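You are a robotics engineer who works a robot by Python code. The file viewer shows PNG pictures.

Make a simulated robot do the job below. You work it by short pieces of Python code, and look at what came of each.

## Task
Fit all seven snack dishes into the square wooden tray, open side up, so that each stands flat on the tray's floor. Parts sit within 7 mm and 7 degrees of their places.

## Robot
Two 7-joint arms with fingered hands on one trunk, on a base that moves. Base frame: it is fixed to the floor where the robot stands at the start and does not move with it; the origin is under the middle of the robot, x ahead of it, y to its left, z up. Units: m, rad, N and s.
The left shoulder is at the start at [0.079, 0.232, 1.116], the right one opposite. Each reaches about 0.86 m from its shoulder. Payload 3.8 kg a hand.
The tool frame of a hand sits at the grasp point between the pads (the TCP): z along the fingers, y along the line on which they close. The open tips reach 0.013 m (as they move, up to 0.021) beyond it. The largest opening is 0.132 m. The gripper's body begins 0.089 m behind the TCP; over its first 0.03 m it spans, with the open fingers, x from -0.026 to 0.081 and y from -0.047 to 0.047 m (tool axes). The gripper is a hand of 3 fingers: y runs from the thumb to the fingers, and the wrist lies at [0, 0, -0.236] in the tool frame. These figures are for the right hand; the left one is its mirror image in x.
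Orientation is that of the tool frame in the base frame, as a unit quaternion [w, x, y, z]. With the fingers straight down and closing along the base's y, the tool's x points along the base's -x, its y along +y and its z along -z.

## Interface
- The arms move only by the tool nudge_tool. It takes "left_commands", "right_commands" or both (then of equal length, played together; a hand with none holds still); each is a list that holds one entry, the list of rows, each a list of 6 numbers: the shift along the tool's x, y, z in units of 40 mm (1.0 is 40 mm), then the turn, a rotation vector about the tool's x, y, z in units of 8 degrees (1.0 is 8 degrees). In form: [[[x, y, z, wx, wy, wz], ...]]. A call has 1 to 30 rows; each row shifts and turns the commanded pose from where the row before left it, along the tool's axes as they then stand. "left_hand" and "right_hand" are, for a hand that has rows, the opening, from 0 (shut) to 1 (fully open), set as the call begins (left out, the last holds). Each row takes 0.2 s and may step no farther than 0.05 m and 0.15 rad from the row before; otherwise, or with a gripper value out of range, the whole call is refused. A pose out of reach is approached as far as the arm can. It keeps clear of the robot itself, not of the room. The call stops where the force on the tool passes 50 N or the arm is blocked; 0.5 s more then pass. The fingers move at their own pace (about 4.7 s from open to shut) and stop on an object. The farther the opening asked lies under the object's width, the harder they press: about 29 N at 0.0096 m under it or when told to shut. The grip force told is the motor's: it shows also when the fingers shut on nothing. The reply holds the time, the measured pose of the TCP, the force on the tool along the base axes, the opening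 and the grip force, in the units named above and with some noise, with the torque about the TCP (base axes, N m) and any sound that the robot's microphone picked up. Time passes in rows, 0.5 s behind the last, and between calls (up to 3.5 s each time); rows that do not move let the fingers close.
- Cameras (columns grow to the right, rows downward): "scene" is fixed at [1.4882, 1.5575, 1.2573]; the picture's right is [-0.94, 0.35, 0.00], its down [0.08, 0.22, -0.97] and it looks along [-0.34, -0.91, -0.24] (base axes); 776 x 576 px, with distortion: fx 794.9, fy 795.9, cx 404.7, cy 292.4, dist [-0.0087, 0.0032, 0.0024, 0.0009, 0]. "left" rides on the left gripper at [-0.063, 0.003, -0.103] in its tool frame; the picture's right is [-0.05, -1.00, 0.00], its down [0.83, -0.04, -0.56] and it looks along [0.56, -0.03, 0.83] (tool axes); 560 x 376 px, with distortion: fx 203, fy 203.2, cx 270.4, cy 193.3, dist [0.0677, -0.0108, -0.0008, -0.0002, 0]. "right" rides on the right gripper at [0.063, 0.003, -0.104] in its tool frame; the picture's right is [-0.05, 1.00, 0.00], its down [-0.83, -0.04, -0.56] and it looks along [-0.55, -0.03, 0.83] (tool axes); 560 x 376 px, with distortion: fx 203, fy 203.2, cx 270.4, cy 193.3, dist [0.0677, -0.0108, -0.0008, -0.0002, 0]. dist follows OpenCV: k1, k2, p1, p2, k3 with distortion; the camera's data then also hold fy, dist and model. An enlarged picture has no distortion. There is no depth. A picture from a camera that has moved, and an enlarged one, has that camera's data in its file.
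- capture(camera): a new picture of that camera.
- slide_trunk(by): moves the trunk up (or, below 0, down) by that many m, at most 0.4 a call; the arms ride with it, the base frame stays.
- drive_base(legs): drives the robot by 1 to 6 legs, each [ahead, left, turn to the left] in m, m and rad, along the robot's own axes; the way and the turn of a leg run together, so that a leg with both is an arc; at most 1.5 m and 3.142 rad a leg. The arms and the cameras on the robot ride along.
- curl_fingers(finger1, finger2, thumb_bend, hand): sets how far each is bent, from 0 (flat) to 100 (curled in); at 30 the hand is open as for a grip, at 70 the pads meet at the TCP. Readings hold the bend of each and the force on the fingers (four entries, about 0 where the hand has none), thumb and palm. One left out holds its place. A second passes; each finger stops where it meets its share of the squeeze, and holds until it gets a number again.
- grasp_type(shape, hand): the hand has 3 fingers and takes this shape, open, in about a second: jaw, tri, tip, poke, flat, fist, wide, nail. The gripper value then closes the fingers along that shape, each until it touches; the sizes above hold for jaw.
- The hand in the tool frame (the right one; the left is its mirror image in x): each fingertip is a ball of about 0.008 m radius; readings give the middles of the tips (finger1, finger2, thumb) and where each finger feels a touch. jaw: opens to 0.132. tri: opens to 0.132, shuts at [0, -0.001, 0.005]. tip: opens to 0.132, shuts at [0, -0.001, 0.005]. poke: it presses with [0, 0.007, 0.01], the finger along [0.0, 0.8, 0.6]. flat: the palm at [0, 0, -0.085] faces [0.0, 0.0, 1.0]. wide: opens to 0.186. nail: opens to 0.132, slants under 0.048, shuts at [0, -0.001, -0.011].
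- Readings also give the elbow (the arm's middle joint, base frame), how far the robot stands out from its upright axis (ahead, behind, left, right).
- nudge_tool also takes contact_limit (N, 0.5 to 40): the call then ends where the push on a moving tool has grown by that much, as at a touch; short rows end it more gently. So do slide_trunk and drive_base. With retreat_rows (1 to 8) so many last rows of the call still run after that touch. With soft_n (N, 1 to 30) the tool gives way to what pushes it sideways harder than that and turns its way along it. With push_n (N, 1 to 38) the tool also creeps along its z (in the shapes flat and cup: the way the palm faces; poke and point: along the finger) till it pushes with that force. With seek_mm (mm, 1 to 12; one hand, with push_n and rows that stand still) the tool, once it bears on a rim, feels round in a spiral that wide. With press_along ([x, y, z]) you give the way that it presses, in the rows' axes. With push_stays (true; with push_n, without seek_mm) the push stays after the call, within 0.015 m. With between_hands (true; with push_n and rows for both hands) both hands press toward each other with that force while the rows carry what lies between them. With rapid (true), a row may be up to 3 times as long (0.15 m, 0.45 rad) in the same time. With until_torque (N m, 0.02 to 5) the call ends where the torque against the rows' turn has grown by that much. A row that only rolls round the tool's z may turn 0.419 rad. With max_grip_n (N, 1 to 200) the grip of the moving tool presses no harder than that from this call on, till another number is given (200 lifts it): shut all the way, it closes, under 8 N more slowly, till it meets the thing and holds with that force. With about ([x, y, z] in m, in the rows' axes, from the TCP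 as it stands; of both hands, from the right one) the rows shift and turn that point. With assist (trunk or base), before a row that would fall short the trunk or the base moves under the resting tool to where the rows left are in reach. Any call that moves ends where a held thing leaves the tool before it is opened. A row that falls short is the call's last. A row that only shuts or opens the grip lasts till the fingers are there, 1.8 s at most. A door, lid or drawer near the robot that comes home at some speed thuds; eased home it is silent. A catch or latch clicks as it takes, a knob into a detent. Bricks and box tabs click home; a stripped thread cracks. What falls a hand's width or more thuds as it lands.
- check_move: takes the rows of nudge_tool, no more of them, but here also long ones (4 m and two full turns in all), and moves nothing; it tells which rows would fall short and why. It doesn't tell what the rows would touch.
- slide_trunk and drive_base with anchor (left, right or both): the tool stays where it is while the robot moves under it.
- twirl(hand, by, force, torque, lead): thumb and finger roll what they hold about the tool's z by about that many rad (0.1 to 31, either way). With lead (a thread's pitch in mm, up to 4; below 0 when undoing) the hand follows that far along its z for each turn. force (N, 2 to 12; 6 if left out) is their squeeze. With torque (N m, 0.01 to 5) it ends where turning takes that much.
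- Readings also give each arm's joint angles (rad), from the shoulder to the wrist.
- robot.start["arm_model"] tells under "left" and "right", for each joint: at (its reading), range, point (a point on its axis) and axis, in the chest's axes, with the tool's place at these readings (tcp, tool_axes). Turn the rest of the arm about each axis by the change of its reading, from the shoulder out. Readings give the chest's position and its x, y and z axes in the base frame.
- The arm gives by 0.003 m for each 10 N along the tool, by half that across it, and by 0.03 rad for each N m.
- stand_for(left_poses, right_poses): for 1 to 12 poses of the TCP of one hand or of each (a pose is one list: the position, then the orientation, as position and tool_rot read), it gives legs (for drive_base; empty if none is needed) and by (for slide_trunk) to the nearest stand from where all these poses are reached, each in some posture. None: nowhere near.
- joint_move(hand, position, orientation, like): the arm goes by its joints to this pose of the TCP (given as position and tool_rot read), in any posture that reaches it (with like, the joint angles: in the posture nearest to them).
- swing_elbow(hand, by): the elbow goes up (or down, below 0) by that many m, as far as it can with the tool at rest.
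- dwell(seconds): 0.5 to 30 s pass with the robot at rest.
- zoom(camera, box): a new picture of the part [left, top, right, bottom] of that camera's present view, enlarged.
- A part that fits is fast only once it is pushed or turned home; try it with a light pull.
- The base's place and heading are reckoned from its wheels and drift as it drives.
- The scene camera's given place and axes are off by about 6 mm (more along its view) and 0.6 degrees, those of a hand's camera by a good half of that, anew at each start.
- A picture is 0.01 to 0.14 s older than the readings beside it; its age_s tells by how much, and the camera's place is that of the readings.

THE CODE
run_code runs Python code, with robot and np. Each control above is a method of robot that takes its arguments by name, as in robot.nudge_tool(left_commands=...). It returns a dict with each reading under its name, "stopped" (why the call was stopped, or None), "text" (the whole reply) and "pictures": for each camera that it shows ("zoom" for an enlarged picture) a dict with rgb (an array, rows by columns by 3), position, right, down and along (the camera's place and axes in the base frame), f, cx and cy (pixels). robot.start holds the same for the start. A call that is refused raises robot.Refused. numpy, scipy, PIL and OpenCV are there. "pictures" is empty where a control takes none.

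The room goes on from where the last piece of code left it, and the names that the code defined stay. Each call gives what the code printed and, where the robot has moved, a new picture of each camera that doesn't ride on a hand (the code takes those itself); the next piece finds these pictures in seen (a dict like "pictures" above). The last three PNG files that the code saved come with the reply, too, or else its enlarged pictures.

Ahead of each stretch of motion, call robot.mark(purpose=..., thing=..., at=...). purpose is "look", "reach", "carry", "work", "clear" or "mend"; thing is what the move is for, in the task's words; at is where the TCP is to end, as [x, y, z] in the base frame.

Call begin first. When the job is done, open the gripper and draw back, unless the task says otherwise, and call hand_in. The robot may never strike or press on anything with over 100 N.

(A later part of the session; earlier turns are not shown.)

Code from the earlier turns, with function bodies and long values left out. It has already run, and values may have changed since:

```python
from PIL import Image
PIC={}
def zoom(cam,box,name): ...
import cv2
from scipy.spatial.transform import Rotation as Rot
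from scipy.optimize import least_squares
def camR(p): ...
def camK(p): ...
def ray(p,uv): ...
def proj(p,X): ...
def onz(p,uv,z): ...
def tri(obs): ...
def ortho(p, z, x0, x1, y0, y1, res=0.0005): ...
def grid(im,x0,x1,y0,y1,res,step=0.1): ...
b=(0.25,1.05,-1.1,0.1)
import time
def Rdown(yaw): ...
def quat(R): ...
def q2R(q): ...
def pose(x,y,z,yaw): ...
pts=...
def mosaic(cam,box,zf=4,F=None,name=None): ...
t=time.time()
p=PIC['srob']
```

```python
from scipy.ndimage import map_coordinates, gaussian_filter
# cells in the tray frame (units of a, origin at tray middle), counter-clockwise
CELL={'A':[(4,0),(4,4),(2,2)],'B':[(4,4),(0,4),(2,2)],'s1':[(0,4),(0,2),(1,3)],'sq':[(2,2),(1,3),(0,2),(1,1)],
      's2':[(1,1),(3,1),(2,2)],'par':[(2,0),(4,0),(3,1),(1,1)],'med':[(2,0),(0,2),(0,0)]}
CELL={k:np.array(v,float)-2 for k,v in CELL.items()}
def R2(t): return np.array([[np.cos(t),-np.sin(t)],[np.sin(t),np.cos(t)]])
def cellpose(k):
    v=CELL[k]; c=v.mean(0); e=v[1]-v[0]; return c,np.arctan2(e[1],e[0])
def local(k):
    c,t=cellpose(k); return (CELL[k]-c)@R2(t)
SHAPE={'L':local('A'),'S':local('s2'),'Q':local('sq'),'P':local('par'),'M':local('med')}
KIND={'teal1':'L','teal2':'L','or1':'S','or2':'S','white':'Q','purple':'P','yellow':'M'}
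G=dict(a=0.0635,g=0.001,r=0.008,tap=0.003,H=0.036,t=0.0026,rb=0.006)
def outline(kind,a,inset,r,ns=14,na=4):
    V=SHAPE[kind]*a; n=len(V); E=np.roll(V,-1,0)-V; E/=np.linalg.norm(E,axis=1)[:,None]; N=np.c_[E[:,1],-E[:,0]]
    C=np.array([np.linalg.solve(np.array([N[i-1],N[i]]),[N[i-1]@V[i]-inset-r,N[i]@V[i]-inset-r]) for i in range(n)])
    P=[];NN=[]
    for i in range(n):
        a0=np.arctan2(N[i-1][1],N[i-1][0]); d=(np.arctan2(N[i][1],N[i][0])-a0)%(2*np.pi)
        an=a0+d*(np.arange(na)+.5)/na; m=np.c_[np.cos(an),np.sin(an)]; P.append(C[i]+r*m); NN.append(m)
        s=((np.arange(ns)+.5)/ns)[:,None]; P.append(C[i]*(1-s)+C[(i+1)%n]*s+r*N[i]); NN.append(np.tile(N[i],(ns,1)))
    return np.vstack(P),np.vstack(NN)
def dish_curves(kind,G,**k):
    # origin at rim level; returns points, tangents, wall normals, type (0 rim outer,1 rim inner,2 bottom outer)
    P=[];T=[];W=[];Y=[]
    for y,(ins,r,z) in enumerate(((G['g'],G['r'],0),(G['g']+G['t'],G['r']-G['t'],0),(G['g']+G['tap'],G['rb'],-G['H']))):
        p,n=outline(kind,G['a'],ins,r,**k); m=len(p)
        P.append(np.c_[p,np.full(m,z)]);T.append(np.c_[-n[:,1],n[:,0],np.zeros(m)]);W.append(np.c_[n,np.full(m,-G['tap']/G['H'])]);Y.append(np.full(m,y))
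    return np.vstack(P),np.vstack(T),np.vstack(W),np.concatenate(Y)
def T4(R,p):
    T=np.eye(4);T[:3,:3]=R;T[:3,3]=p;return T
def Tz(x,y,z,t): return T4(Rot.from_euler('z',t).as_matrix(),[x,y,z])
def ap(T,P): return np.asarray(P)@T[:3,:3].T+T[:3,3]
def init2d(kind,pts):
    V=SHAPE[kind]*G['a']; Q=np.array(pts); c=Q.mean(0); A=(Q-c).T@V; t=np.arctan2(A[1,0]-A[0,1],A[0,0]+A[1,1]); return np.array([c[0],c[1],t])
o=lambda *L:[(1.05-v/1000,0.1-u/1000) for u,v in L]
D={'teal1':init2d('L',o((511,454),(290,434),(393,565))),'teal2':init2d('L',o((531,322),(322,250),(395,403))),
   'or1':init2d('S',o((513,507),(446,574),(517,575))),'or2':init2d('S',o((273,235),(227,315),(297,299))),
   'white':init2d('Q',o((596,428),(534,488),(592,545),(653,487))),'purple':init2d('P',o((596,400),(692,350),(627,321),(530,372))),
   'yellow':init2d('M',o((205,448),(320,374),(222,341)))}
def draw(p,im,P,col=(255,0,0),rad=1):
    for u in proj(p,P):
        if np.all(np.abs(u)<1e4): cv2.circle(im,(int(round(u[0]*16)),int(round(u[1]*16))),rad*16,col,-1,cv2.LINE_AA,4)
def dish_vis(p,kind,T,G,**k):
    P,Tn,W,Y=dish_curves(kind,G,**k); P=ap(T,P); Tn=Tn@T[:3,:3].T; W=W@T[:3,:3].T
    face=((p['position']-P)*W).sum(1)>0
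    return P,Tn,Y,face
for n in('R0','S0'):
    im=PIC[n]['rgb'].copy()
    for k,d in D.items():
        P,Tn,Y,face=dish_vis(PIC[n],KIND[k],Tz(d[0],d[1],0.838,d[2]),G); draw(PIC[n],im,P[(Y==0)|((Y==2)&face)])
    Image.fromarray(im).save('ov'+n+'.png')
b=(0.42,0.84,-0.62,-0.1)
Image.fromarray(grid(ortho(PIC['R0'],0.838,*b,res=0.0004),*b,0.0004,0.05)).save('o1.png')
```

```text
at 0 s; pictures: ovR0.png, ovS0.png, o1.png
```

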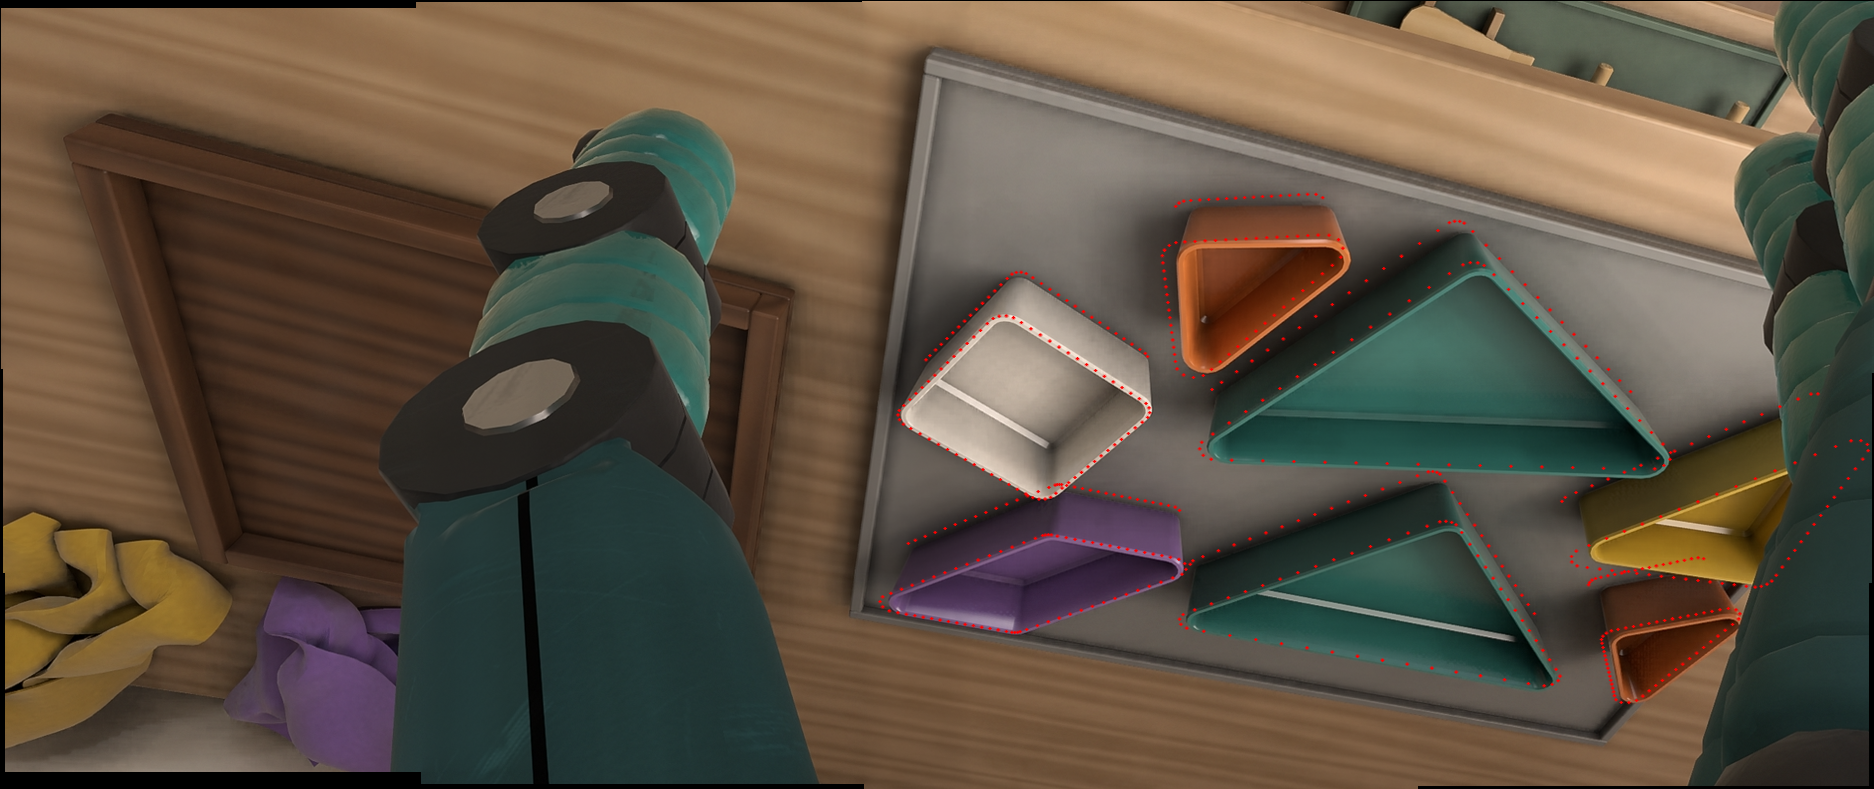

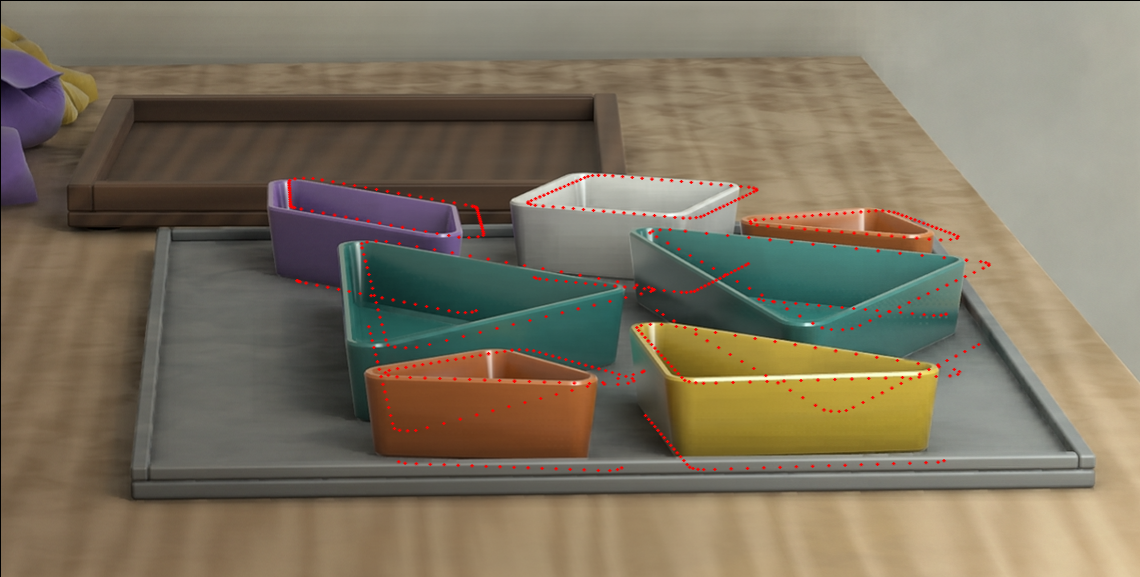

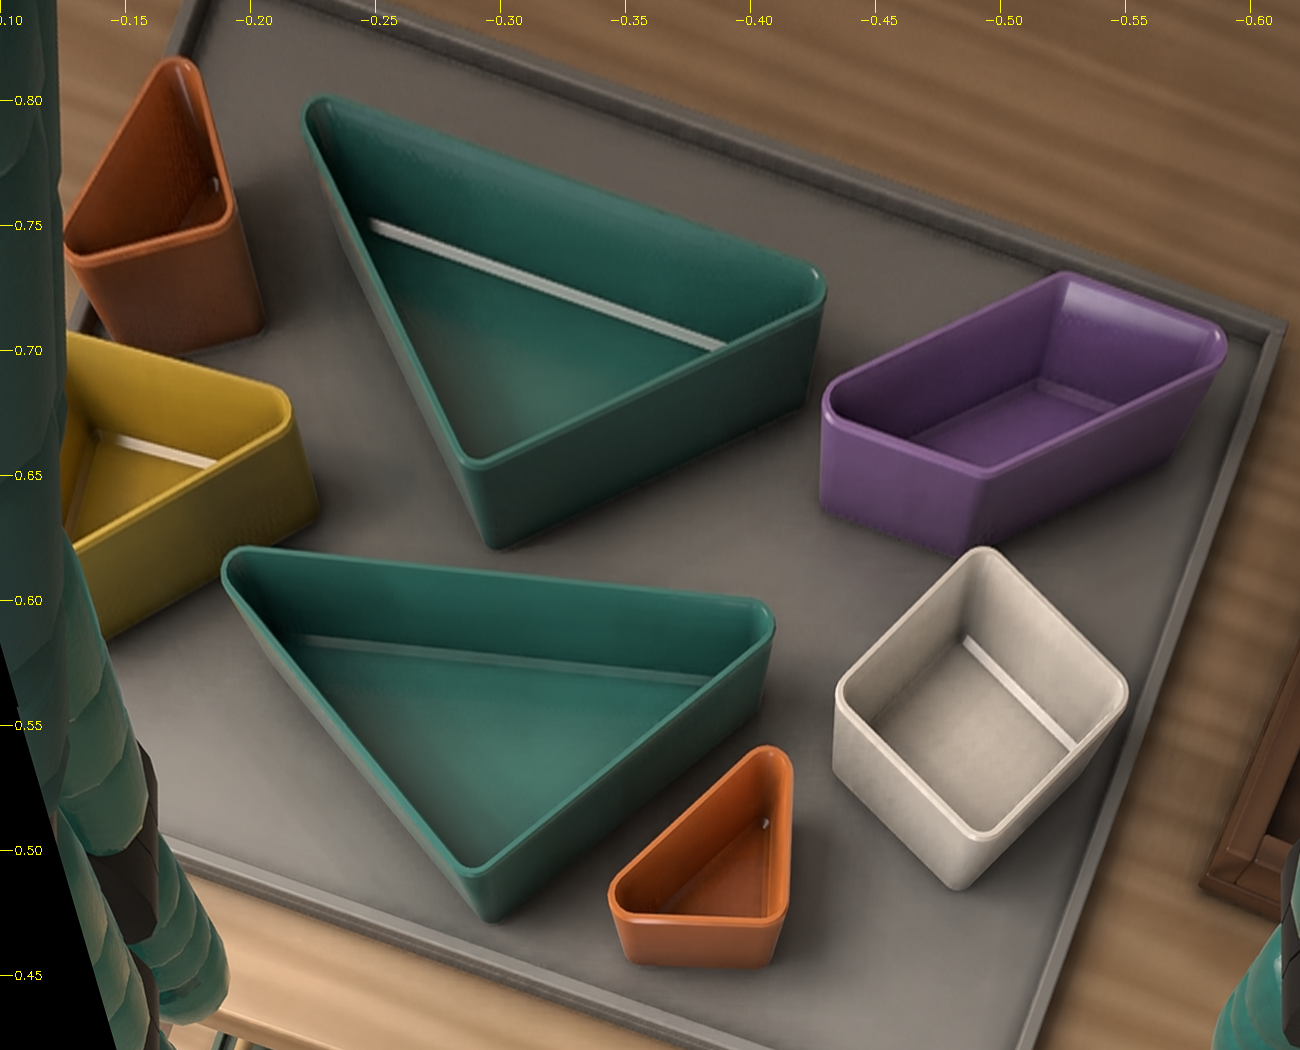

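```python
def feat(p):
    if 'feat' not in p:
        im=p['rgb'].astype(np.float32)+12; L=np.log(im); m=L.mean(2,keepdims=True)
        p['feat']=cv2.GaussianBlur(np.concatenate([m,(L-m)*1.6],2),(0,0),1.0)
    return p['feat']
def corr(p,c):
    q={k:v for k,v in p.items()}; R=camR(p).T@Rot.from_rotvec(c[3:]).as_matrix()
    q['position']=p['position']+camR(p).T@np.asarray(c[:3]); q['right'],q['down'],q['along']=R.T; return q
def hull_planes(kind,T,G,grow=0.0008):
    p,n=outline(kind,G['a'],G['g']-grow,G['r'],ns=1,na=3)
    W=np.c_[n,np.full(len(n),-G['tap']/G['H'])]; d=(p*n).sum(1)
    W=np.vstack([W,[0,0,1],[0,0,-1]]); d=np.r_[d,grow,G['H']]
    W=W@T[:3,:3].T; return W,d+W@T[:3,3]
def box_planes(T,lo,hi):
    W=np.vstack([np.eye(3),-np.eye(3)])@T[:3,:3].T; return W,np.r_[hi,-np.array(lo)]+W@T[:3,3]
def hidden(C,P,pl):
    W,d=pl; den=(P-C)@W.T; num=(d-W@C)[None,:]
    with np.errstate(all='ignore'): t=num/den
    t0=np.where(den<0,t,-np.inf).max(1); t1=np.where(den>0,t,np.inf).min(1)
    return (np.maximum(t0,0)<np.minimum(t1,0.998))
def usable(p,uv,m=4):
    h,w=p['rgb'].shape[:2]; ok=(uv[:,0]>m)&(uv[:,0]<w-m-1)&(uv[:,1]>m)&(uv[:,1]<h-m-1)
    if 'ok' not in p: p['ok']=cv2.erode(p.get('valid',np.ones((h,w),bool)).astype(np.uint8),np.ones((13,13)))>0
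    i=np.where(ok)[0]; ok[i]=p['ok'][uv[i,1].astype(int),uv[i,0].astype(int)]; return ok
def maskpoly(p,*polys):
    usable(p,np.zeros((1,2))); m=p['ok'].astype(np.uint8)
    for q in polys: cv2.fillPoly(m,[np.array(q,np.int32)],0)
    p['ok']=m>0
def search(p,q,P,Tn,w,thr=0.018):
    uv=proj(q,P); t=proj(q,P+Tn*2e-4)-uv; t/=np.linalg.norm(t,axis=1)[:,None]+1e-12; n=np.c_[t[:,1],-t[:,0]]
    s=np.arange(-w-1,w+1.01,0.5); S=(uv[:,None,:]+n[:,None,:]*s[None,:,None]).astype(np.float32)
    v=cv2.remap(feat(p),S[...,0],S[...,1],cv2.INTER_LINEAR,borderMode=cv2.BORDER_REPLICATE)
    g=np.linalg.norm(v[:,2:]-v[:,:-2],axis=2); s=s[1:-1]
    pk=np.zeros_like(g); pk[:,1:-1]=g[:,1:-1]*((g[:,1:-1]>=g[:,:-2])&(g[:,1:-1]>=g[:,2:]))
    j=(pk*np.exp(-0.5*(s/(0.7*w))**2)).argmax(1).clip(1,len(s)-2); i=np.arange(len(j))
    a,b,c=g[i,j-1],g[i,j],g[i,j+1]; ds=(0.25*(a-c)/np.minimum(a-2*b+c,-1e-9)).clip(-.5,.5)
    return uv+n*(s[j]+ds)[:,None],n,(pk[i,j]>thr)&usable(p,uv)&(((P-q['position'])@q['along'])>0.02)
# tray: origin at the middle, at the level of its rim's top
TG=dict(ti=0.129,to=0.143,th=0.014,tb=0.021)
def tray_curves(G,ns=24):
    P=[];T=[];W=[];Y=[]
    for y,(h,z,sg) in enumerate(((G['to'],0,1),(G['ti'],0,-1),(G['ti'],-G['th'],-1),(G['to'],-G['tb'],1))):
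        for k in range(4):
            n=R2(k*np.pi/2)@[1,0]; t=np.array([-n[1],n[0]]); s=np.linspace(-0.94,0.94,ns)[:,None]*h
            P.append(np.c_[n*h+s*t,np.full(ns,z)]);T.append(np.tile(np.r_[t,0],(ns,1)));W.append(np.tile(np.r_[n*sg,0],(ns,1)));Y.append(np.full(ns,y))
    return np.vstack(P),np.vstack(T),np.vstack(W),np.concatenate(Y)
def curves(k,G): return tray_curves(G) if k=='tray' else dish_curves(KIND[k],G)
def occluders(k,T,G):
    if k!='tray': return [hull_planes(KIND[k],T,G)]
    e=0.0004
    return [box_planes(T@Tz(0,0,0,i*np.pi/2),[G['ti']+e,-G['to']+e,-G['tb']+e],[G['to']-e,G['to']-e,-e]) for i in range(4)]
def visible(q,k,Ts,G):
    P,Tn,W,Y=curves(k,G); T=Ts[k]; P=ap(T,P); Tn=Tn@T[:3,:3].T; W=W@T[:3,:3].T
    v=q['position']-P; c=(v*W).sum(1)/np.linalg.norm(v,axis=1)
    if k=='tray': ok=((Y<2)&(c<-0.02))|((Y==2)&(c>0.15))
    else: ok=((Y==0)&(c<-0.02))|((Y==1)&(c>0.1))|((Y==2)&(c>0.1))
    for k2,T2 in Ts.items():
        if k2!=k or k=='tray':
            for pl in occluders(k2,T2,G): ok&=~hidden(q['position'],P,pl)
    return P,Tn,Y,ok
def fit(views,model,x0,sig,ws=(14,9,6,4,3),verbose=True):
    """views: {name:[objects to match]}; model(x)-> (G,{view:(camera,Ts)}); x0,sig: dicts of arrays"""
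    keys=list(sig); sz=[np.size(x0[k]) for k in keys]; S=np.concatenate([np.broadcast_to(sig[k],np.size(x0[k])) for k in keys]).astype(float)
    def un(z):
        x=dict(x0);i=0
        for k,n in zip(keys,sz): x[k]=x0[k]+(z[i:i+n]*S[i:i+n]).reshape(np.shape(x0[k])); i+=n
        return x
    z=np.zeros(len(S))
    for w in ws:
        Gx,V=model(un(z)); M=[]
        for n,ks in views.items():
            q,Ts=V[n]
            for k in ks:
                P,Tn,Y,ok=visible(q,k,Ts,Gx); i=np.where(ok)[0]
                if len(i)==0: continue
                uv,nn,g=search(PIC[n],q,P[i],Tn[i],w)
                if g.any(): M.append((n,k,i[g],uv[g],nn[g]))
        def res(z,parts=False):
            Gx,V=model(un(z)); cc={}; r=[]
            for n,k,i,uv,nn in M:
                kk=KIND.get(k,k)
                if kk not in cc: cc[kk]=curves(k,Gx)[0]
                r.append(((proj(V[n][0],ap(V[n][1][k],cc[kk][i]))-uv)*nn).sum(1))
            if parts: return r
            r=np.concatenate(r); c=max(0.7,w/4)
            return np.r_[np.sign(r)*c*np.sqrt(np.log1p((r/c)**2))/2,z]
        sol=least_squares(res,z,max_nfev=12,diff_step=None); z=sol.x
    if verbose: print(' | '.join('%s %s n%d %.2f'%(m[0],m[1],len(r),np.median(np.abs(r))) for m,r in zip(M,res(z,True))))
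    fit.sd={}; sd=np.sqrt(np.diag(np.linalg.inv(sol.jac.T@sol.jac)))*S; i=0
    for k,n in zip(keys,sz): fit.sd[k]=sd[i:i+n]; i+=n
    fit.M=M; fit.r=res(z,True)
    return un(z)
def overlay(n,q,Ts,G,out=None,crop=None,extra=None):
    im=PIC[n]['rgb'].copy()
    for k in Ts:
        P,Tn,Y,ok=visible(q,k,Ts,G); ok&=((P-q['position'])@q['along'])>0.02; ok&=usable(PIC[n],proj(q,P)); draw(q,im,P[ok],(255,0,0) if k not in('or1','or2','tray') else (0,255,255))
    if extra is not None: draw(q,im,extra,(255,255,0),2)
    if crop: im=im[crop[1]:crop[3],crop[0]:crop[2]]
    Image.fromarray(im).save(out or 'ov'+n+'.png')
G.update(TG); G.update(H=0.033,a=0.063,g=0.0015)
maskpoly(PIC['R0'],[(655,100),(740,160),(720,270),(720,430),(760,580),(825,789),(385,789),(400,520),(370,450),(470,340),(475,220),(570,140)],[(1765,0),(1874,0),(1874,789),(1680,789),(1775,470),(1725,180)])
def camof(p): return {k:p[k] for k in ('position','right','down','along','f','cx','cy','fy','dist') if k in p}
x0={**{k:v for k,v in D.items()},**{'G'+k:np.array(v) for k,v in G.items()},'zr':np.array(0.838),'tray':np.array([0.587,-0.782,0.8188,np.radians(-19.5)]),
    'cR':np.zeros(6),'cS':np.array([0,0,0,-0.0003,0.004,0]),'cL':np.zeros(6)}
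def getG(x): return {k[1:]:float(v) for k,v in x.items() if k[0]=='G'}
def model0(x):
    Ts={k:Tz(x[k][0],x[k][1],x['zr'],x[k][2]) for k in KIND}; Ts['tray']=Tz(*x['tray'])
    return getG(x),{n:(corr(camof(PIC[n]),x['c'+n[0]]),Ts) for n in('R0','S0','L0')}
t=time.time()
sig={k:[0.01,0.01,0.1] for k in KIND}
x1=fit({'R0':list(KIND)},model0,x0,sig,ws=(18,12,8))
x1=fit({'S0':list(KIND)},model0,x1,{'cS':[.006]*3+[.01]*3},ws=(14,8,5))
sig.update({'G'+k:0.002 for k in('a','g','r','tap','H','t','rb')})
x1=fit({'R0':list(KIND)},model0,x1,sig,ws=(6,4,3))
print(time.time()-t,x1)
Gx,V=model0(x1)
for n in V: overlay(n,*V[n],Gx)
```

```text
R0 teal1 n87 0.92 | R0 teal2 n86 0.82 | R0 or1 n73 0.72 | R0 or2 n47 0.81 | R0 white n105 1.15 | R0 purple n102 0.95 | R0 yellow n38 0.63
S0 teal1 n62 1.11 | S0 teal2 n42 0.72 | S0 or1 n54 0.37 | S0 or2 n73 0.84 | S0 white n77 0.80 | S0 purple n66 0.81 | S0 yellow n88 0.87
R0 teal1 n84 0.21 | R0 teal2 n74 0.12 | R0 or1 n73 0.24 | R0 or2 n50 0.22 | R0 white n104 0.12 | R0 purple n101 0.13 | R0 yellow n37 0.08
5.5076940059661865 {'teal1': array([ 0.5697, -0.2958,  1.4688]), 'teal2': array([ 0.7294, -0.3146,  1.2311]), 'or1': array([ 0.5   , -0.3868,  2.3208]), 'or2': array([ 0.7723, -0.1631,  2.6028]), 'white': array([ 0.5631, -0.4929,  2.3574]), 'purple': array([ 0.6909, -0.51  , -1.1269]), 'yellow': array([ 0.6606, -0.1426, -1.0491]), 'Ga': np.float64(0.06451797848680242), 'Gg': np.float64(0.0011575449886476038), 'Gr': np.float64(0.010646144866679893), 'Gtap': np.float64(0.0034448379326577614), 'GH': np.float64(0.03226392219102146), 'Gt': np.float64(0.002888508231040302), 'Grb': np.float64(0.0073585619394666455), 'Gti': array(0.129), 'Gto': array(0.143), 'Gth': array(0.014), 'Gtb': array(0.021), 'zr': array(0.838), 'tray': array([ 0.587 , -0.782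 ,  0.8188, -0.3403]), 'cR': array([0., 0., 0., 0., 0., 0.]), 'cS': array([ 0.0055,  0.0048, -0.0038,  0.0017,  0.0014,  0.0066]), 'cL': array([0., 0., 0., 0., 0., 0.])}
at 0 s; pictures: ovR0.png, ovS0.png, ovL0.png
```

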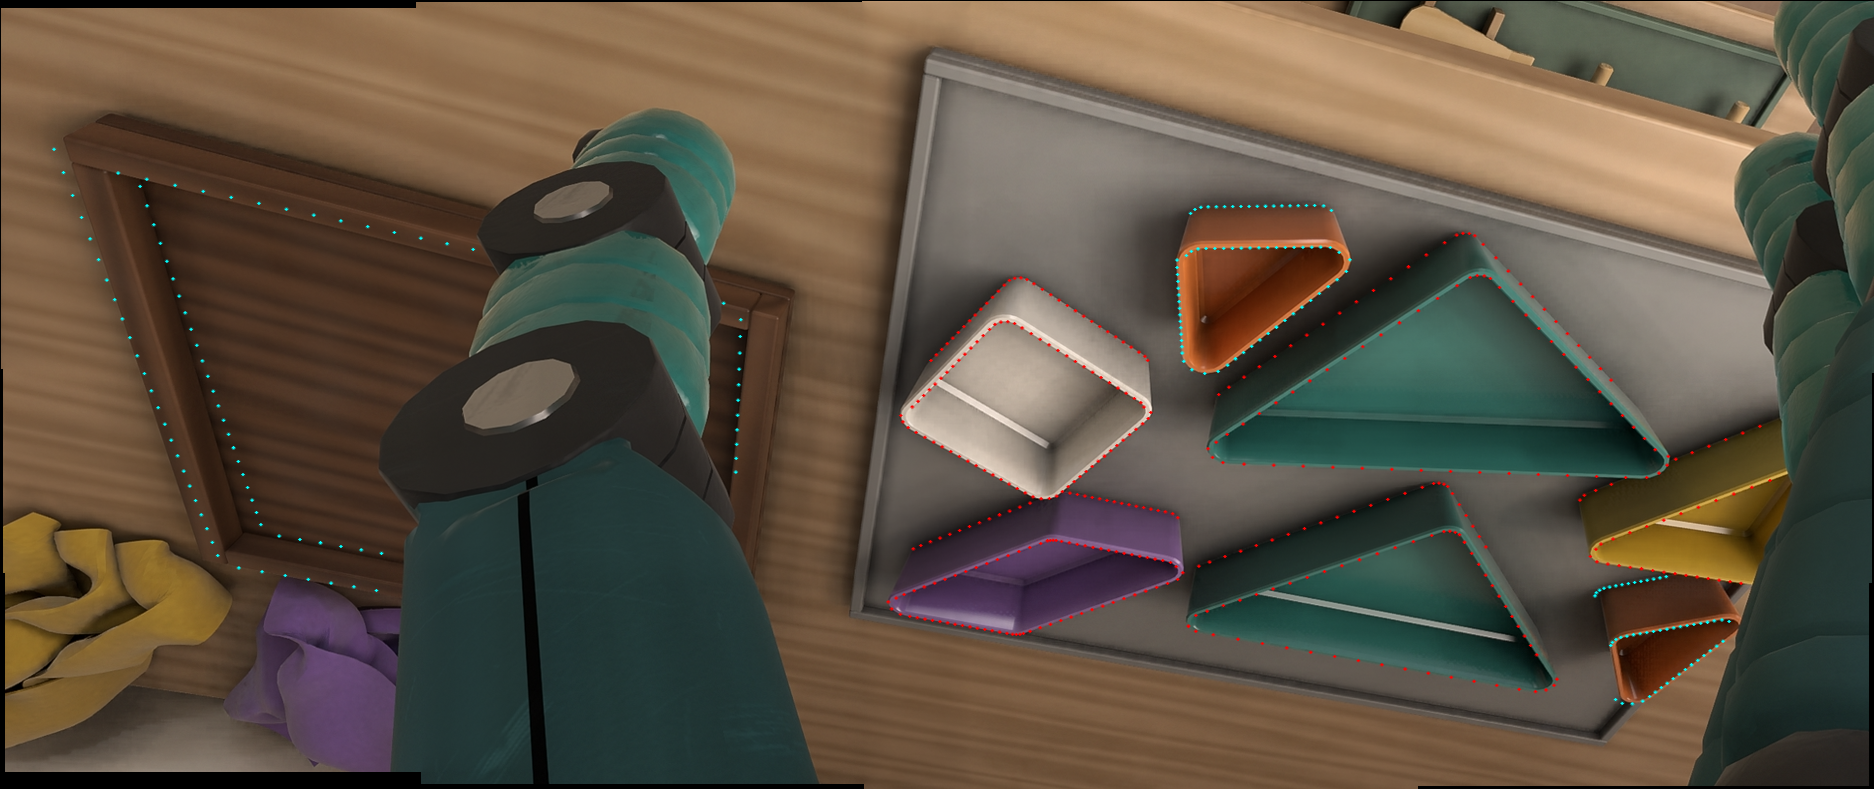

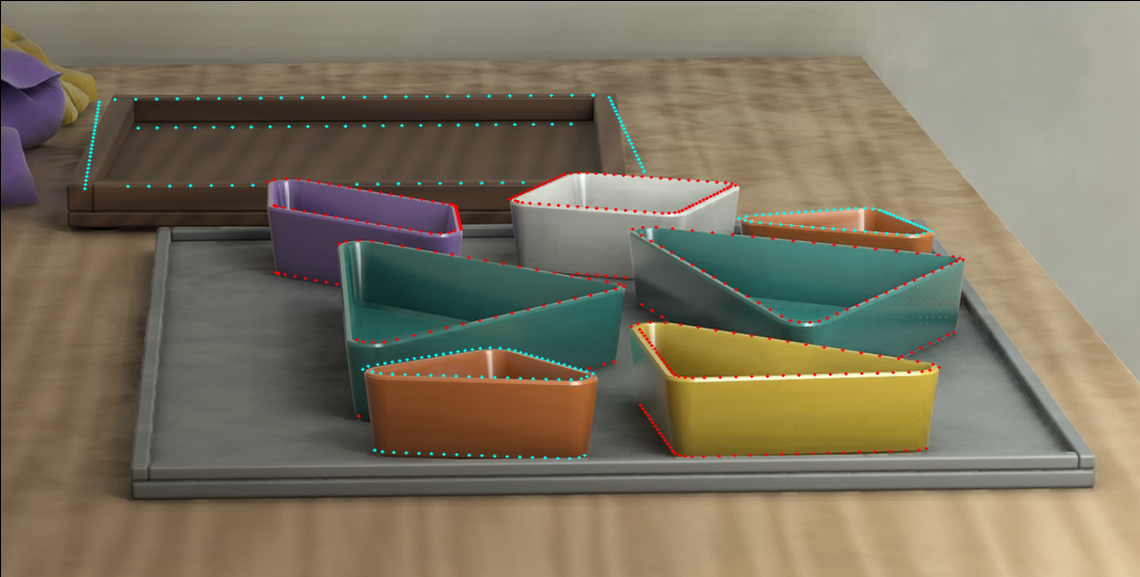

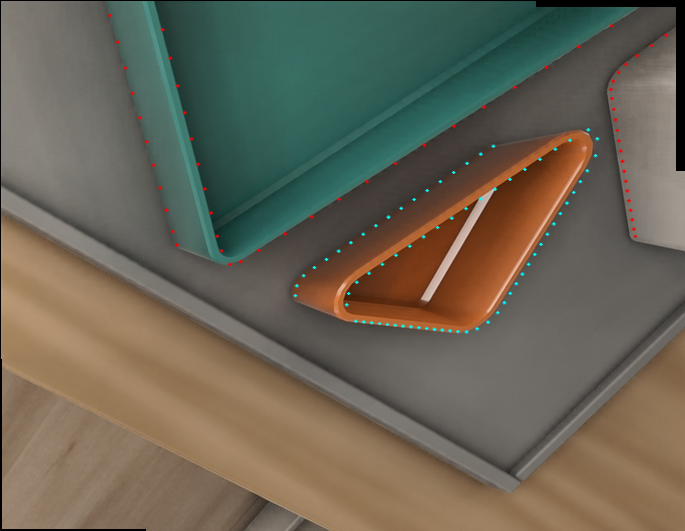

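```python
x1['tray']=np.array([0.595,-0.783,0.8188,np.radians(-22.5)]); x1['Gti']=np.array(0.131); x1['Gto']=np.array(0.144); x1['Gth']=np.array(0.012)
x1['or2']=x1['or2']+[0,0.003,0]
x1=fit({'L0':['teal1','or1','white']},model0,x1,{'cL':[.003]*3+[.006]*3},ws=(8,5,3))
x1=fit({'R0':['tray','or2'],'S0':['tray','or2']},model0,x1,{'tray':[.01,.01,.003,.05],'or2':[.005,.005,.05]},ws=(12,8,5,3))
sig={k:[0.01,0.01,0.1] for k in KIND}; sig.update({'G'+k:0.002 for k in('a','g','r','tap','H','t','rb','ti','to','th')})
sig.update(tray=[.01,.01,.005,.05],zr=.005,cR=[.002]*3+[.004]*3,cL=[.002]*3+[.004]*3,cS=[.005]*3+[.008]*3)
x2=fit({'R0':list(KIND)+['tray'],'S0':list(KIND)+['tray'],'L0':['teal1','or1','white']},model0,x1,sig,ws=(6,4,3,3))
for k in x2: print(k,np.round(x2[k],4),fit.sd.get(k))
Gx,V=model0(x2)
for n in ('R0','S0'): overlay(n,*V[n],Gx)
```

```text
L0 teal1 n36 0.13 | L0 or1 n71 0.16 | L0 white n22 0.11
R0 tray n70 0.18 | R0 or2 n49 0.41 | S0 tray n95 0.74 | S0 or2 n66 0.12
R0 teal1 n82 0.24 | R0 teal2 n68 0.11 | R0 or1 n73 0.22 | R0 or2 n48 0.35 | R0 white n104 0.17 | R0 purple n101 0.13 | R0 yellow n37 0.10 | R0 tray n71 0.25 | S0 teal1 n62 0.40 | S0 teal2 n44 0.35 | S0 or1 n53 0.99 | S0 or2 n73 0.23 | S0 white n76 0.21 | S0 purple n66 0.18 | S0 yellow n88 0.28 | S0 tray n100 0.30 | L0 teal1 n36 0.12 | L0 or1 n71 0.12 | L0 white n22 0.13
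teal1 [ 0.5704 -0.2963  1.4672] [0.0015 0.0014 0.003 ]
teal2 [ 0.7306 -0.3154  1.2282] [0.0016 0.0016 0.0045]
or1 [ 0.5003 -0.3869  2.3188] [0.0015 0.0015 0.0054]
or2 [ 0.773  -0.1608  2.6067] [0.0017 0.0016 0.0163]
white [ 0.5633 -0.4934  2.3543] [0.0016 0.0017 0.0051]
purple [ 0.6914 -0.5109 -1.1289] [0.0017 0.0018 0.0049]
yellow [ 0.6619 -0.1431 -1.0512] [0.0015 0.0015 0.006 ]
Ga 0.0648 [0.0004]
Gg 0.0013 [0.0002]
Gr 0.0108 [0.0002]
Gtap 0.0037 [0.0003]
GH 0.0326 [0.0002]
Gt 0.0029 [0.0003]
Grb 0.0072 [0.0004]
Gti 0.1297 [0.0006]
Gto 0.1445 [0.0004]
Gth 0.0104 [0.0004]
Gtb 0.021 None
zr 0.8388 [0.0017]
tray [ 0.5925 -0.7872  0.8181 -0.3951] [0.0019 0.0027 0.0018 0.0027]
cR [ 0.0005 -0.0003 -0.0003 -0.0023 -0.0015  0.0021] [0.0016 0.0015 0.0015 0.0017 0.0018 0.0016]
cS [ 0.009   0.006  -0.0045  0.0027 -0.0008  0.0076] [0.004  0.0022 0.0044 0.0005 0.0019 0.0009]
cL [ 0.0005 -0.0003 -0.0003 -0.002   0.0034 -0.0008] [0.0014 0.0015 0.0016 0.0029 0.0022 0.0025]
at 0 s; pictures: ovR0.png, ovS0.png
```

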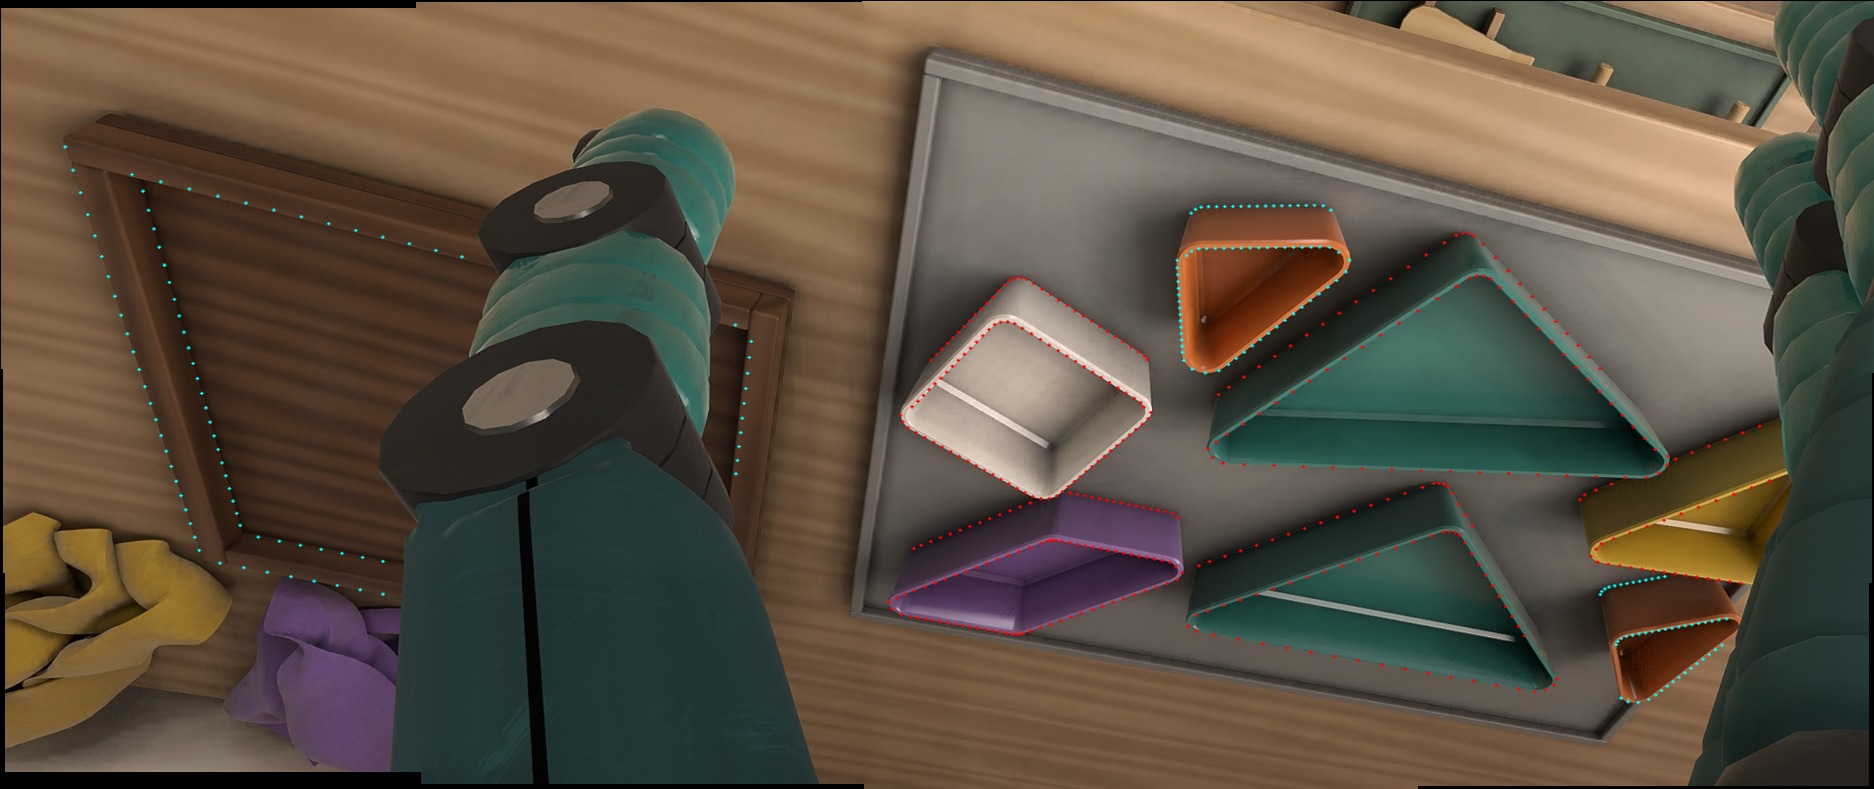

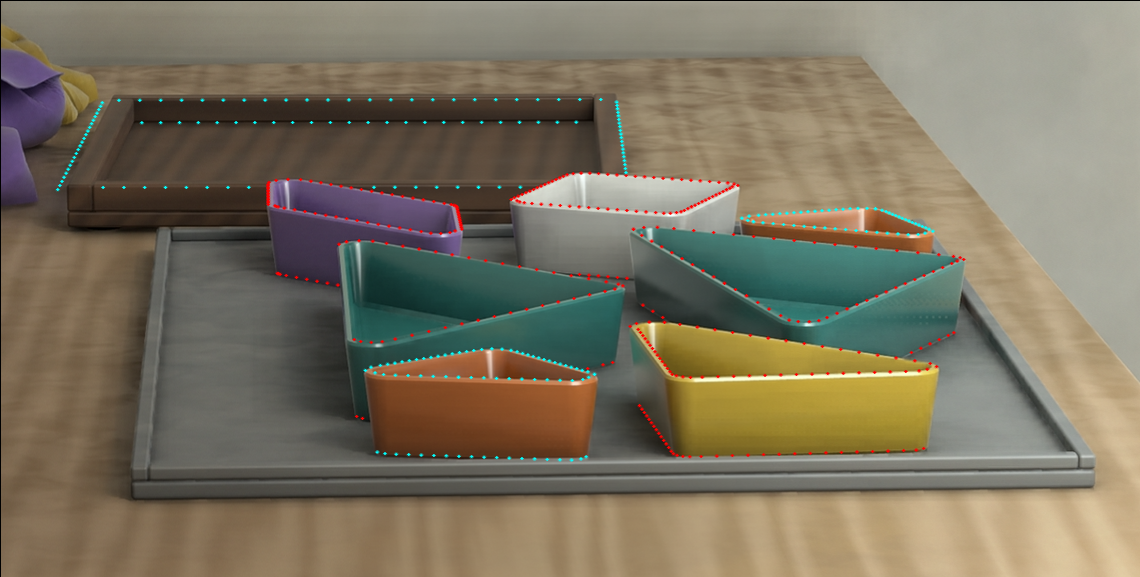

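```python
G=getG(x2); X=dict(x2); X['tray']=np.array([0.592,-0.785,0.8185,np.radians(-21.3)])
def wall(kind,i,G,s=None):
    """middle of wall i (at rim level, mid thickness) abreast of the dish's centre, and outward normal"""
    V=SHAPE[kind]*G['a']; e=V[(i+1)%len(V)]-V[i]; e/=np.linalg.norm(e); n=np.array([e[1],-e[0]])
    return n*(n@V[i]-G['g']-G['t']/2)+e*(s or 0),n
def graspT(kind,i,thumb_in,G,depth=0.010,s=0,lean=None):
    """tool pose in the dish frame; depth = of the tips' middles under the rim"""
    c,n=wall(kind,i,G,s); dr=np.arctan(G['tap']/G['H']); lean=dr if lean is None else lean
    n3=np.r_[n,0]; z=-np.cos(lean)*np.array([0,0,1.])-np.sin(lean)*n3; y=np.cos(lean)*n3-np.sin(lean)*np.array([0,0,1.])
    if not thumb_in: y=-y
    tip=np.r_[c-n*depth*np.tan(dr),-depth]
    return T4(np.c_[np.cross(y,z),y,z],tip-z*0.0047+y*0.0005)
def cellT(cell,G):
    c,t=cellpose(cell); r=np.pi/2   # large triangles at the near and left sides
    c=R2(r)@c*G['a']; return Tz(c[0],c[1],-G['th']+G['H'],t+r)
PLAN=[('teal2','A',0,False,0),('teal1','B',0,True,0),('yellow','med',0,True,0),('purple','par',0,True,0.015),('or2','s2',2,True,0),('white','sq',2,True,0),('or1','s1',0,False,0)]
SYM={'purple':np.pi,'white':-np.pi/2}
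def dishT(k,x): return Tz(x[k][0],x[k][1],float(x['zr']),x[k][2])
def psi(T): return np.degrees(np.arctan2(T[1,1],T[0,1]))%360
import matplotlib; matplotlib.use('Agg'); import matplotlib.pyplot as plt
fig,ax=plt.subplots(figsize=(11,7)); POSES=[]
for k,cell,i,ti,s in PLAN:
    g=graspT(KIND[k],i,ti,G,s=s)
    for Td in (dishT(k,X),Tz(*X['tray'])@cellT(cell,G)@Tz(0,0,0,SYM.get(k,0))):
        P=ap(Td,dish_curves(KIND[k],G)[0]); P=P[:len(P)//3]; ax.plot(-P[:,1],P[:,0]); T=Td@g; POSES.append(T)
        f=ap(T,[[.012,.02,0],[-.012,.02,0],[0,-.02,0]]); ax.plot(-f[:,1],f[:,0],'ko'); ax.text(-Td[1,3],Td[0,3],k)
        print(k,T[:3,3],round(psi(T)),'wrist',ap(T,[0,0,-.236]))
ax.set_aspect('equal'); fig.savefig('plan.png')
Wr=np.array([ap(T,[0,0,-.236]) for T in POSES]); U=np.array([np.cos(-.337),np.sin(-.337)]); Vv=np.array([-U[1],U[0]])
for hd in (0,-0.17,-0.337):
  for u in (0.18,0.21):
    best=min((np.linalg.norm(Wr[:,:2]-(U*u+Vv*v+R2(hd)@[0.07,-0.235]),axis=1).max(),v) for v in np.arange(-.3,.1,.01))
    b=U*u+Vv*best[1]; print(hd,u,b,np.linalg.norm(Wr[:,:2]-(b+R2(hd)@[0.07,-0.235]),axis=1).round(2))
```

```text
Traceback (most recent call last):
  File "code11", line 20, in <module>
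    import matplotlib; matplotlib.use('Agg'); import matplotlib.pyplot as plt
    ^^^^^^^^^^^^^^^^^
ModuleNotFoundError: No module named 'matplotlib'
at 0 s; pictures: none, as the robot has not moved
```

```python
def plan_poses(X,G,show=True):
    im=np.full((620,1000,3),255,np.uint8); px=lambda P:np.c_[-P[:,1]*1000,(0.9-P[:,0])*1000].round().astype(np.int32); POSES=[]
    for k,cell,i,ti,s in PLAN:
        g=graspT(KIND[k],i,ti,G,s=s)
        for Td in (dishT(k,X),Tz(*X['tray'])@cellT(cell,G)@Tz(0,0,0,SYM.get(k,0))):
            P=ap(Td,dish_curves(KIND[k],G)[0]); P=P[:len(P)//3]; cv2.polylines(im,[px(P)],True,(0,0,200),1,cv2.LINE_AA); T=Td@g; POSES.append(T)
            for f in px(ap(T,[[.012,.022,0],[-.012,.022,0],[0,-.022,0]])): cv2.circle(im,tuple(map(int,f)),8,(200,0,0),1,cv2.LINE_AA)
            cv2.putText(im,k,tuple(map(int,px(Td[None,:3,3])[0]-[15,0])),0,0.4,(0,0,0))
            if show: print(k,T[:3,3],round(psi(T)),'wrist',ap(T,[0,0,-.236]))
    if show: Image.fromarray(im).save('plan.png')
    return POSES
POSES=plan_poses(X,G)
Wr=np.array([ap(T,[0,0,-.236]) for T in POSES]); U=np.array([np.cos(-.337),np.sin(-.337)]); Vv=np.array([-U[1],U[0]])
for hd in (0,-0.17,-0.337):
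  for u in (0.18,0.21):
    best=min((np.linalg.norm(Wr[:,:2]-(U*u+Vv*v+R2(hd)@[0.07,-0.235]),axis=1).max(),v) for v in np.arange(-.3,.1,.01))
    b=U*u+Vv*best[1]; print(hd,u,b,np.linalg.norm(Wr[:,:2]-(b+R2(hd)@[0.07,-0.235]),axis=1).round(2))
```

```text
teal2 [ 0.7677 -0.3286  0.8336] 160 wrist [ 0.7926 -0.3375  1.0681]
teal2 [ 0.6377 -0.6678  0.8354] 249 wrist [ 0.6473 -0.6432  1.07  ]
teal1 [ 0.6106 -0.3005  0.8334] 354 wrist [ 0.6369 -0.3032  1.068 ]
teal1 [ 0.4739 -0.7389  0.8353] 159 wrist [ 0.4493 -0.7294  1.0699]
yellow [ 0.6378 -0.1569  0.8334] 210 wrist [ 0.6149 -0.17    1.068 ]
yellow [ 0.63   -0.8715  0.8353] 114 wrist [ 0.6194 -0.8473  1.0699]
purple [ 0.6711 -0.5371  0.8334] 205 wrist [ 0.6472 -0.5484  1.068 ]
purple [ 0.6613 -0.7933  0.8353] 159 wrist [ 0.6367 -0.7838  1.0699]
or2 [ 0.7799 -0.1877  0.8334] 284 wrist [ 0.7864 -0.2133  1.068 ]
or2 [ 0.6068 -0.8118  0.8353] 204 wrist [ 0.5827 -0.8225  1.0699]
white [ 0.5328 -0.5237  0.8334] 225 wrist [ 0.5141 -0.5424  1.068 ]
white [ 0.5291 -0.8627  0.8353] 204 wrist [ 0.5049 -0.8733  1.0699]
or1 [ 0.5133 -0.3748  0.8336] 223 wrist [ 0.5327 -0.3569  1.0681]
or1 [ 0.4859 -0.8787  0.8354] 69 wrist [ 0.4763 -0.9033  1.07  ]
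0 0.18 [ 0.1335 -0.1633] [0.59 0.51 0.44 0.41 0.47 0.61 0.47 0.58 0.61 0.57 0.34 0.56 0.33 0.57]
0 0.21 [ 0.1618 -0.1733] [0.57 0.48 0.42 0.39 0.45 0.59 0.44 0.55 0.59 0.54 0.31 0.54 0.31 0.55]
-0.17 0.18 [ 0.1401 -0.1445] [0.63 0.54 0.48 0.44 0.5  0.64 0.5  0.61 0.64 0.6  0.38 0.59 0.36 0.6 ]
-0.17 0.21 [ 0.1684 -0.1544] [0.6  0.51 0.45 0.42 0.48 0.62 0.47 0.58 0.62 0.57 0.35 0.57 0.34 0.58]
-0.337 0.18 [ 0.1434 -0.135 ] [0.66 0.58 0.51 0.47 0.53 0.68 0.54 0.65 0.68 0.63 0.42 0.62 0.4  0.63]
-0.337 0.21 [ 0.1717 -0.1449] [0.63 0.55 0.48 0.45 0.51 0.65 0.51 0.62 0.65 0.6  0.39 0.59 0.37 0.6 ]
at 0 s; pictures: plan.png
```

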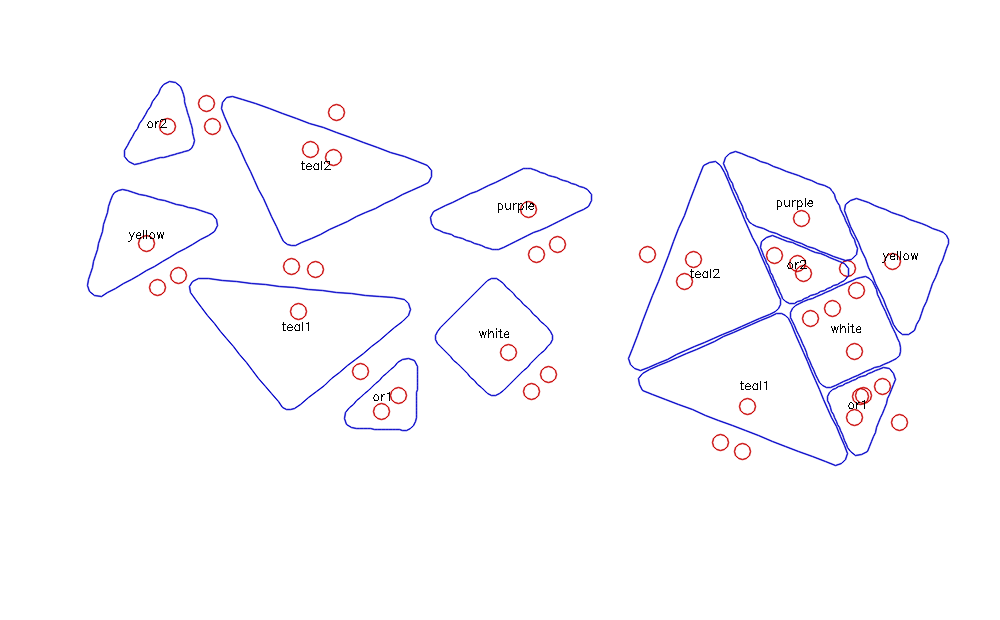

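```python
def Tread(r,h='right'): return T4(q2R(r[h+'_tool_rot']),r[h+'_position'])
def torows(T0,Ts):
    rows=[]
    for T in Ts:
        d=np.linalg.inv(T0)@T; rows.append([float(v) for v in np.r_[d[:3,3]/0.04,Rot.from_matrix(d[:3,:3]).as_rotvec()/np.radians(8)]]); T0=T
    return rows
def up(T,h): T=T.copy(); T[2,3]+=h; return T
def split(T):
    """heading of the tool's y, and the tilt (rotation vector in the tool's axes)"""
    ps=np.radians(psi(T)); return ps,Rot.from_matrix(Rdown(ps-np.pi/2).T@T[:3,:3]).as_rotvec()
def join(p,ps,tilt): return T4(Rdown(ps-np.pi/2)@Rot.from_rotvec(tilt).as_matrix(),p)
def coarse(Ta,Tb,n=2):
    (a,ta),(b,tb)=split(Ta),split(Tb)
    return [join(Ta[:3,3]*(1-s)+Tb[:3,3]*s,a*(1-s)+b*s,ta*(1-s)+tb*s) for s in np.arange(1,n+1)/n]
S0=robot.start; TR=Tread(S0); TL=Tread(S0,'left')
print('feet',onz(PIC['srob'],[(572,537),(590,553)],0.0))
print('edge u',onz(PIC['R0'],[(1230,3),(1750,128)],0.80)[:,:2]@U, 'shelf',tri([('srob',(452,450)),('right0',(722/2,268/2))]))
TLp=T4(TL[:3,:3],[0.30,0.36,1.09])
for base in ([0.172,-0.177,0.0],):
    Bi=np.linalg.inv(Tz(base[0],base[1],0,base[2]))
    for grp in ((0,1,2,3),(4,5,6,7),(8,9,10,11,12,13)):
        seq=[];cur=TR
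        for j in grp:
            T=Bi@POSES[j]; seq+=coarse(cur,up(T,0.06))+[T,up(T,0.06)]; cur=seq[-1]
        rows=torows(TR,seq); lrows=torows(TL,[TLp]*len(rows))
        r=robot.check_move(right_commands=[rows],left_commands=[lrows]); print(base,grp,r['text'])
print({k:v for k,v in r.items()})
```

```text
feet [[ 0.1023 -0.1498  0.    ]
 [ 0.106  -0.0774  0.    ]]
edge u [0.4888 0.4805] shelf (array([ 0.5153, -0.029 ,  0.3546]), array([0.0036, 0.0036]))
[0.172, -0.177, 0.0] (0, 1, 2, 3) right hand would fall short: row 2, 3, 4, 5, 10, 11, 12, 13 (row 2: joint 2 at its end (1 is at the shoulder); short by 0.126 m and 0.367 rad; another posture of the arm reaches the last pose; with assist the robot looks for a place from which the rows are in reach)
left fingertips at the last pose, as now bent (base frame): [[0.312, 0.434, 1.085], [0.288, 0.434, 1.085], [0.3, 0.285, 1.086]]
right fingertips at the last pose, as now bent (base frame): [[0.229, -0.547, 0.884], [0.238, -0.524, 0.884], [0.371, -0.589, 0.901]]
[0.172, -0.177, 0.0] (4, 5, 6, 7) right hand would fall short: row 2, 3, 4, 5 (row 2: joint 2 at its end (1 is at the shoulder); short by 0.187 m and 0.82 rad; another posture of the arm reaches the last pose; with assist the robot looks for a place from which the rows are in reach)
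left fingertips at the last pose, as now bent (base frame): [[0.312, 0.434, 1.085], [0.288, 0.434, 1.085], [0.3, 0.285, 1.086]]
right fingertips at the last pose, as now bent (base frame): [[0.417, -0.601, 0.884], [0.426, -0.579, 0.884], [0.559, -0.644, 0.902]]
[0.172, -0.177, 0.0] (8, 9, 10, 11, 12, 13) right hand would fall short: row 2, 3, 4, 5 (row 2: joint 2 at its end (1 is at the shoulder); short by 0.221 m and 1.431 rad; another posture of the arm reaches the last pose; with assist the robot looks for a place from which the rows are in reach)
left fingertips at the last pose, as now bent (base frame): [[0.312, 0.434, 1.085], [0.288, 0.434, 1.085], [0.3, 0.285, 1.086]]
right fingertips at the last pose, as now bent (base frame): [[0.329, -0.628, 0.9], [0.352, -0.637, 0.9], [0.286, -0.77, 0.885]]
{'stopped': None, 'text': 'right hand would fall short: row 2, 3, 4, 5 (row 2: joint 2 at its end (1 is at the shoulder); short by 0.221 m and 1.431 rad; another posture of the arm reaches the last pose; with assist the robot looks for a place from which the rows are in reach)\nleft fingertips at the last pose, as now bent (base frame): [[0.312, 0.434, 1.085], [0.288, 0.434, 1.085], [0.3, 0.285, 1.086]]\nright fingertips at the last pose, as now bent (base frame): [[0.329, -0.628, 0.9], [0.352, -0.637, 0.9], [0.286, -0.77, 0.885]]', 'right hand would fall short': 'row 2, 3, 4, 5 (row 2: joint 2 at its end (1 is at the shoulder); short by 0.221 m and 1.431 rad; another posture of the arm reaches the last pose; with assist the robot looks for a place from which the rows are in reach)', 'left fingertips at the last pose, as now bent (base frame)': [[0.312, 0.434, 1.085], [0.288, 0.434, 1.085], [0.3, 0.285, 1.086]], 'right fingertips at the last pose, as now bent (base frame)':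 [[0.329, -0.628, 0.9], [0.352, -0.637, 0.9], [0.286, -0.77, 0.885]], 'pictures': {}}
at 0 s; pictures: scene
```

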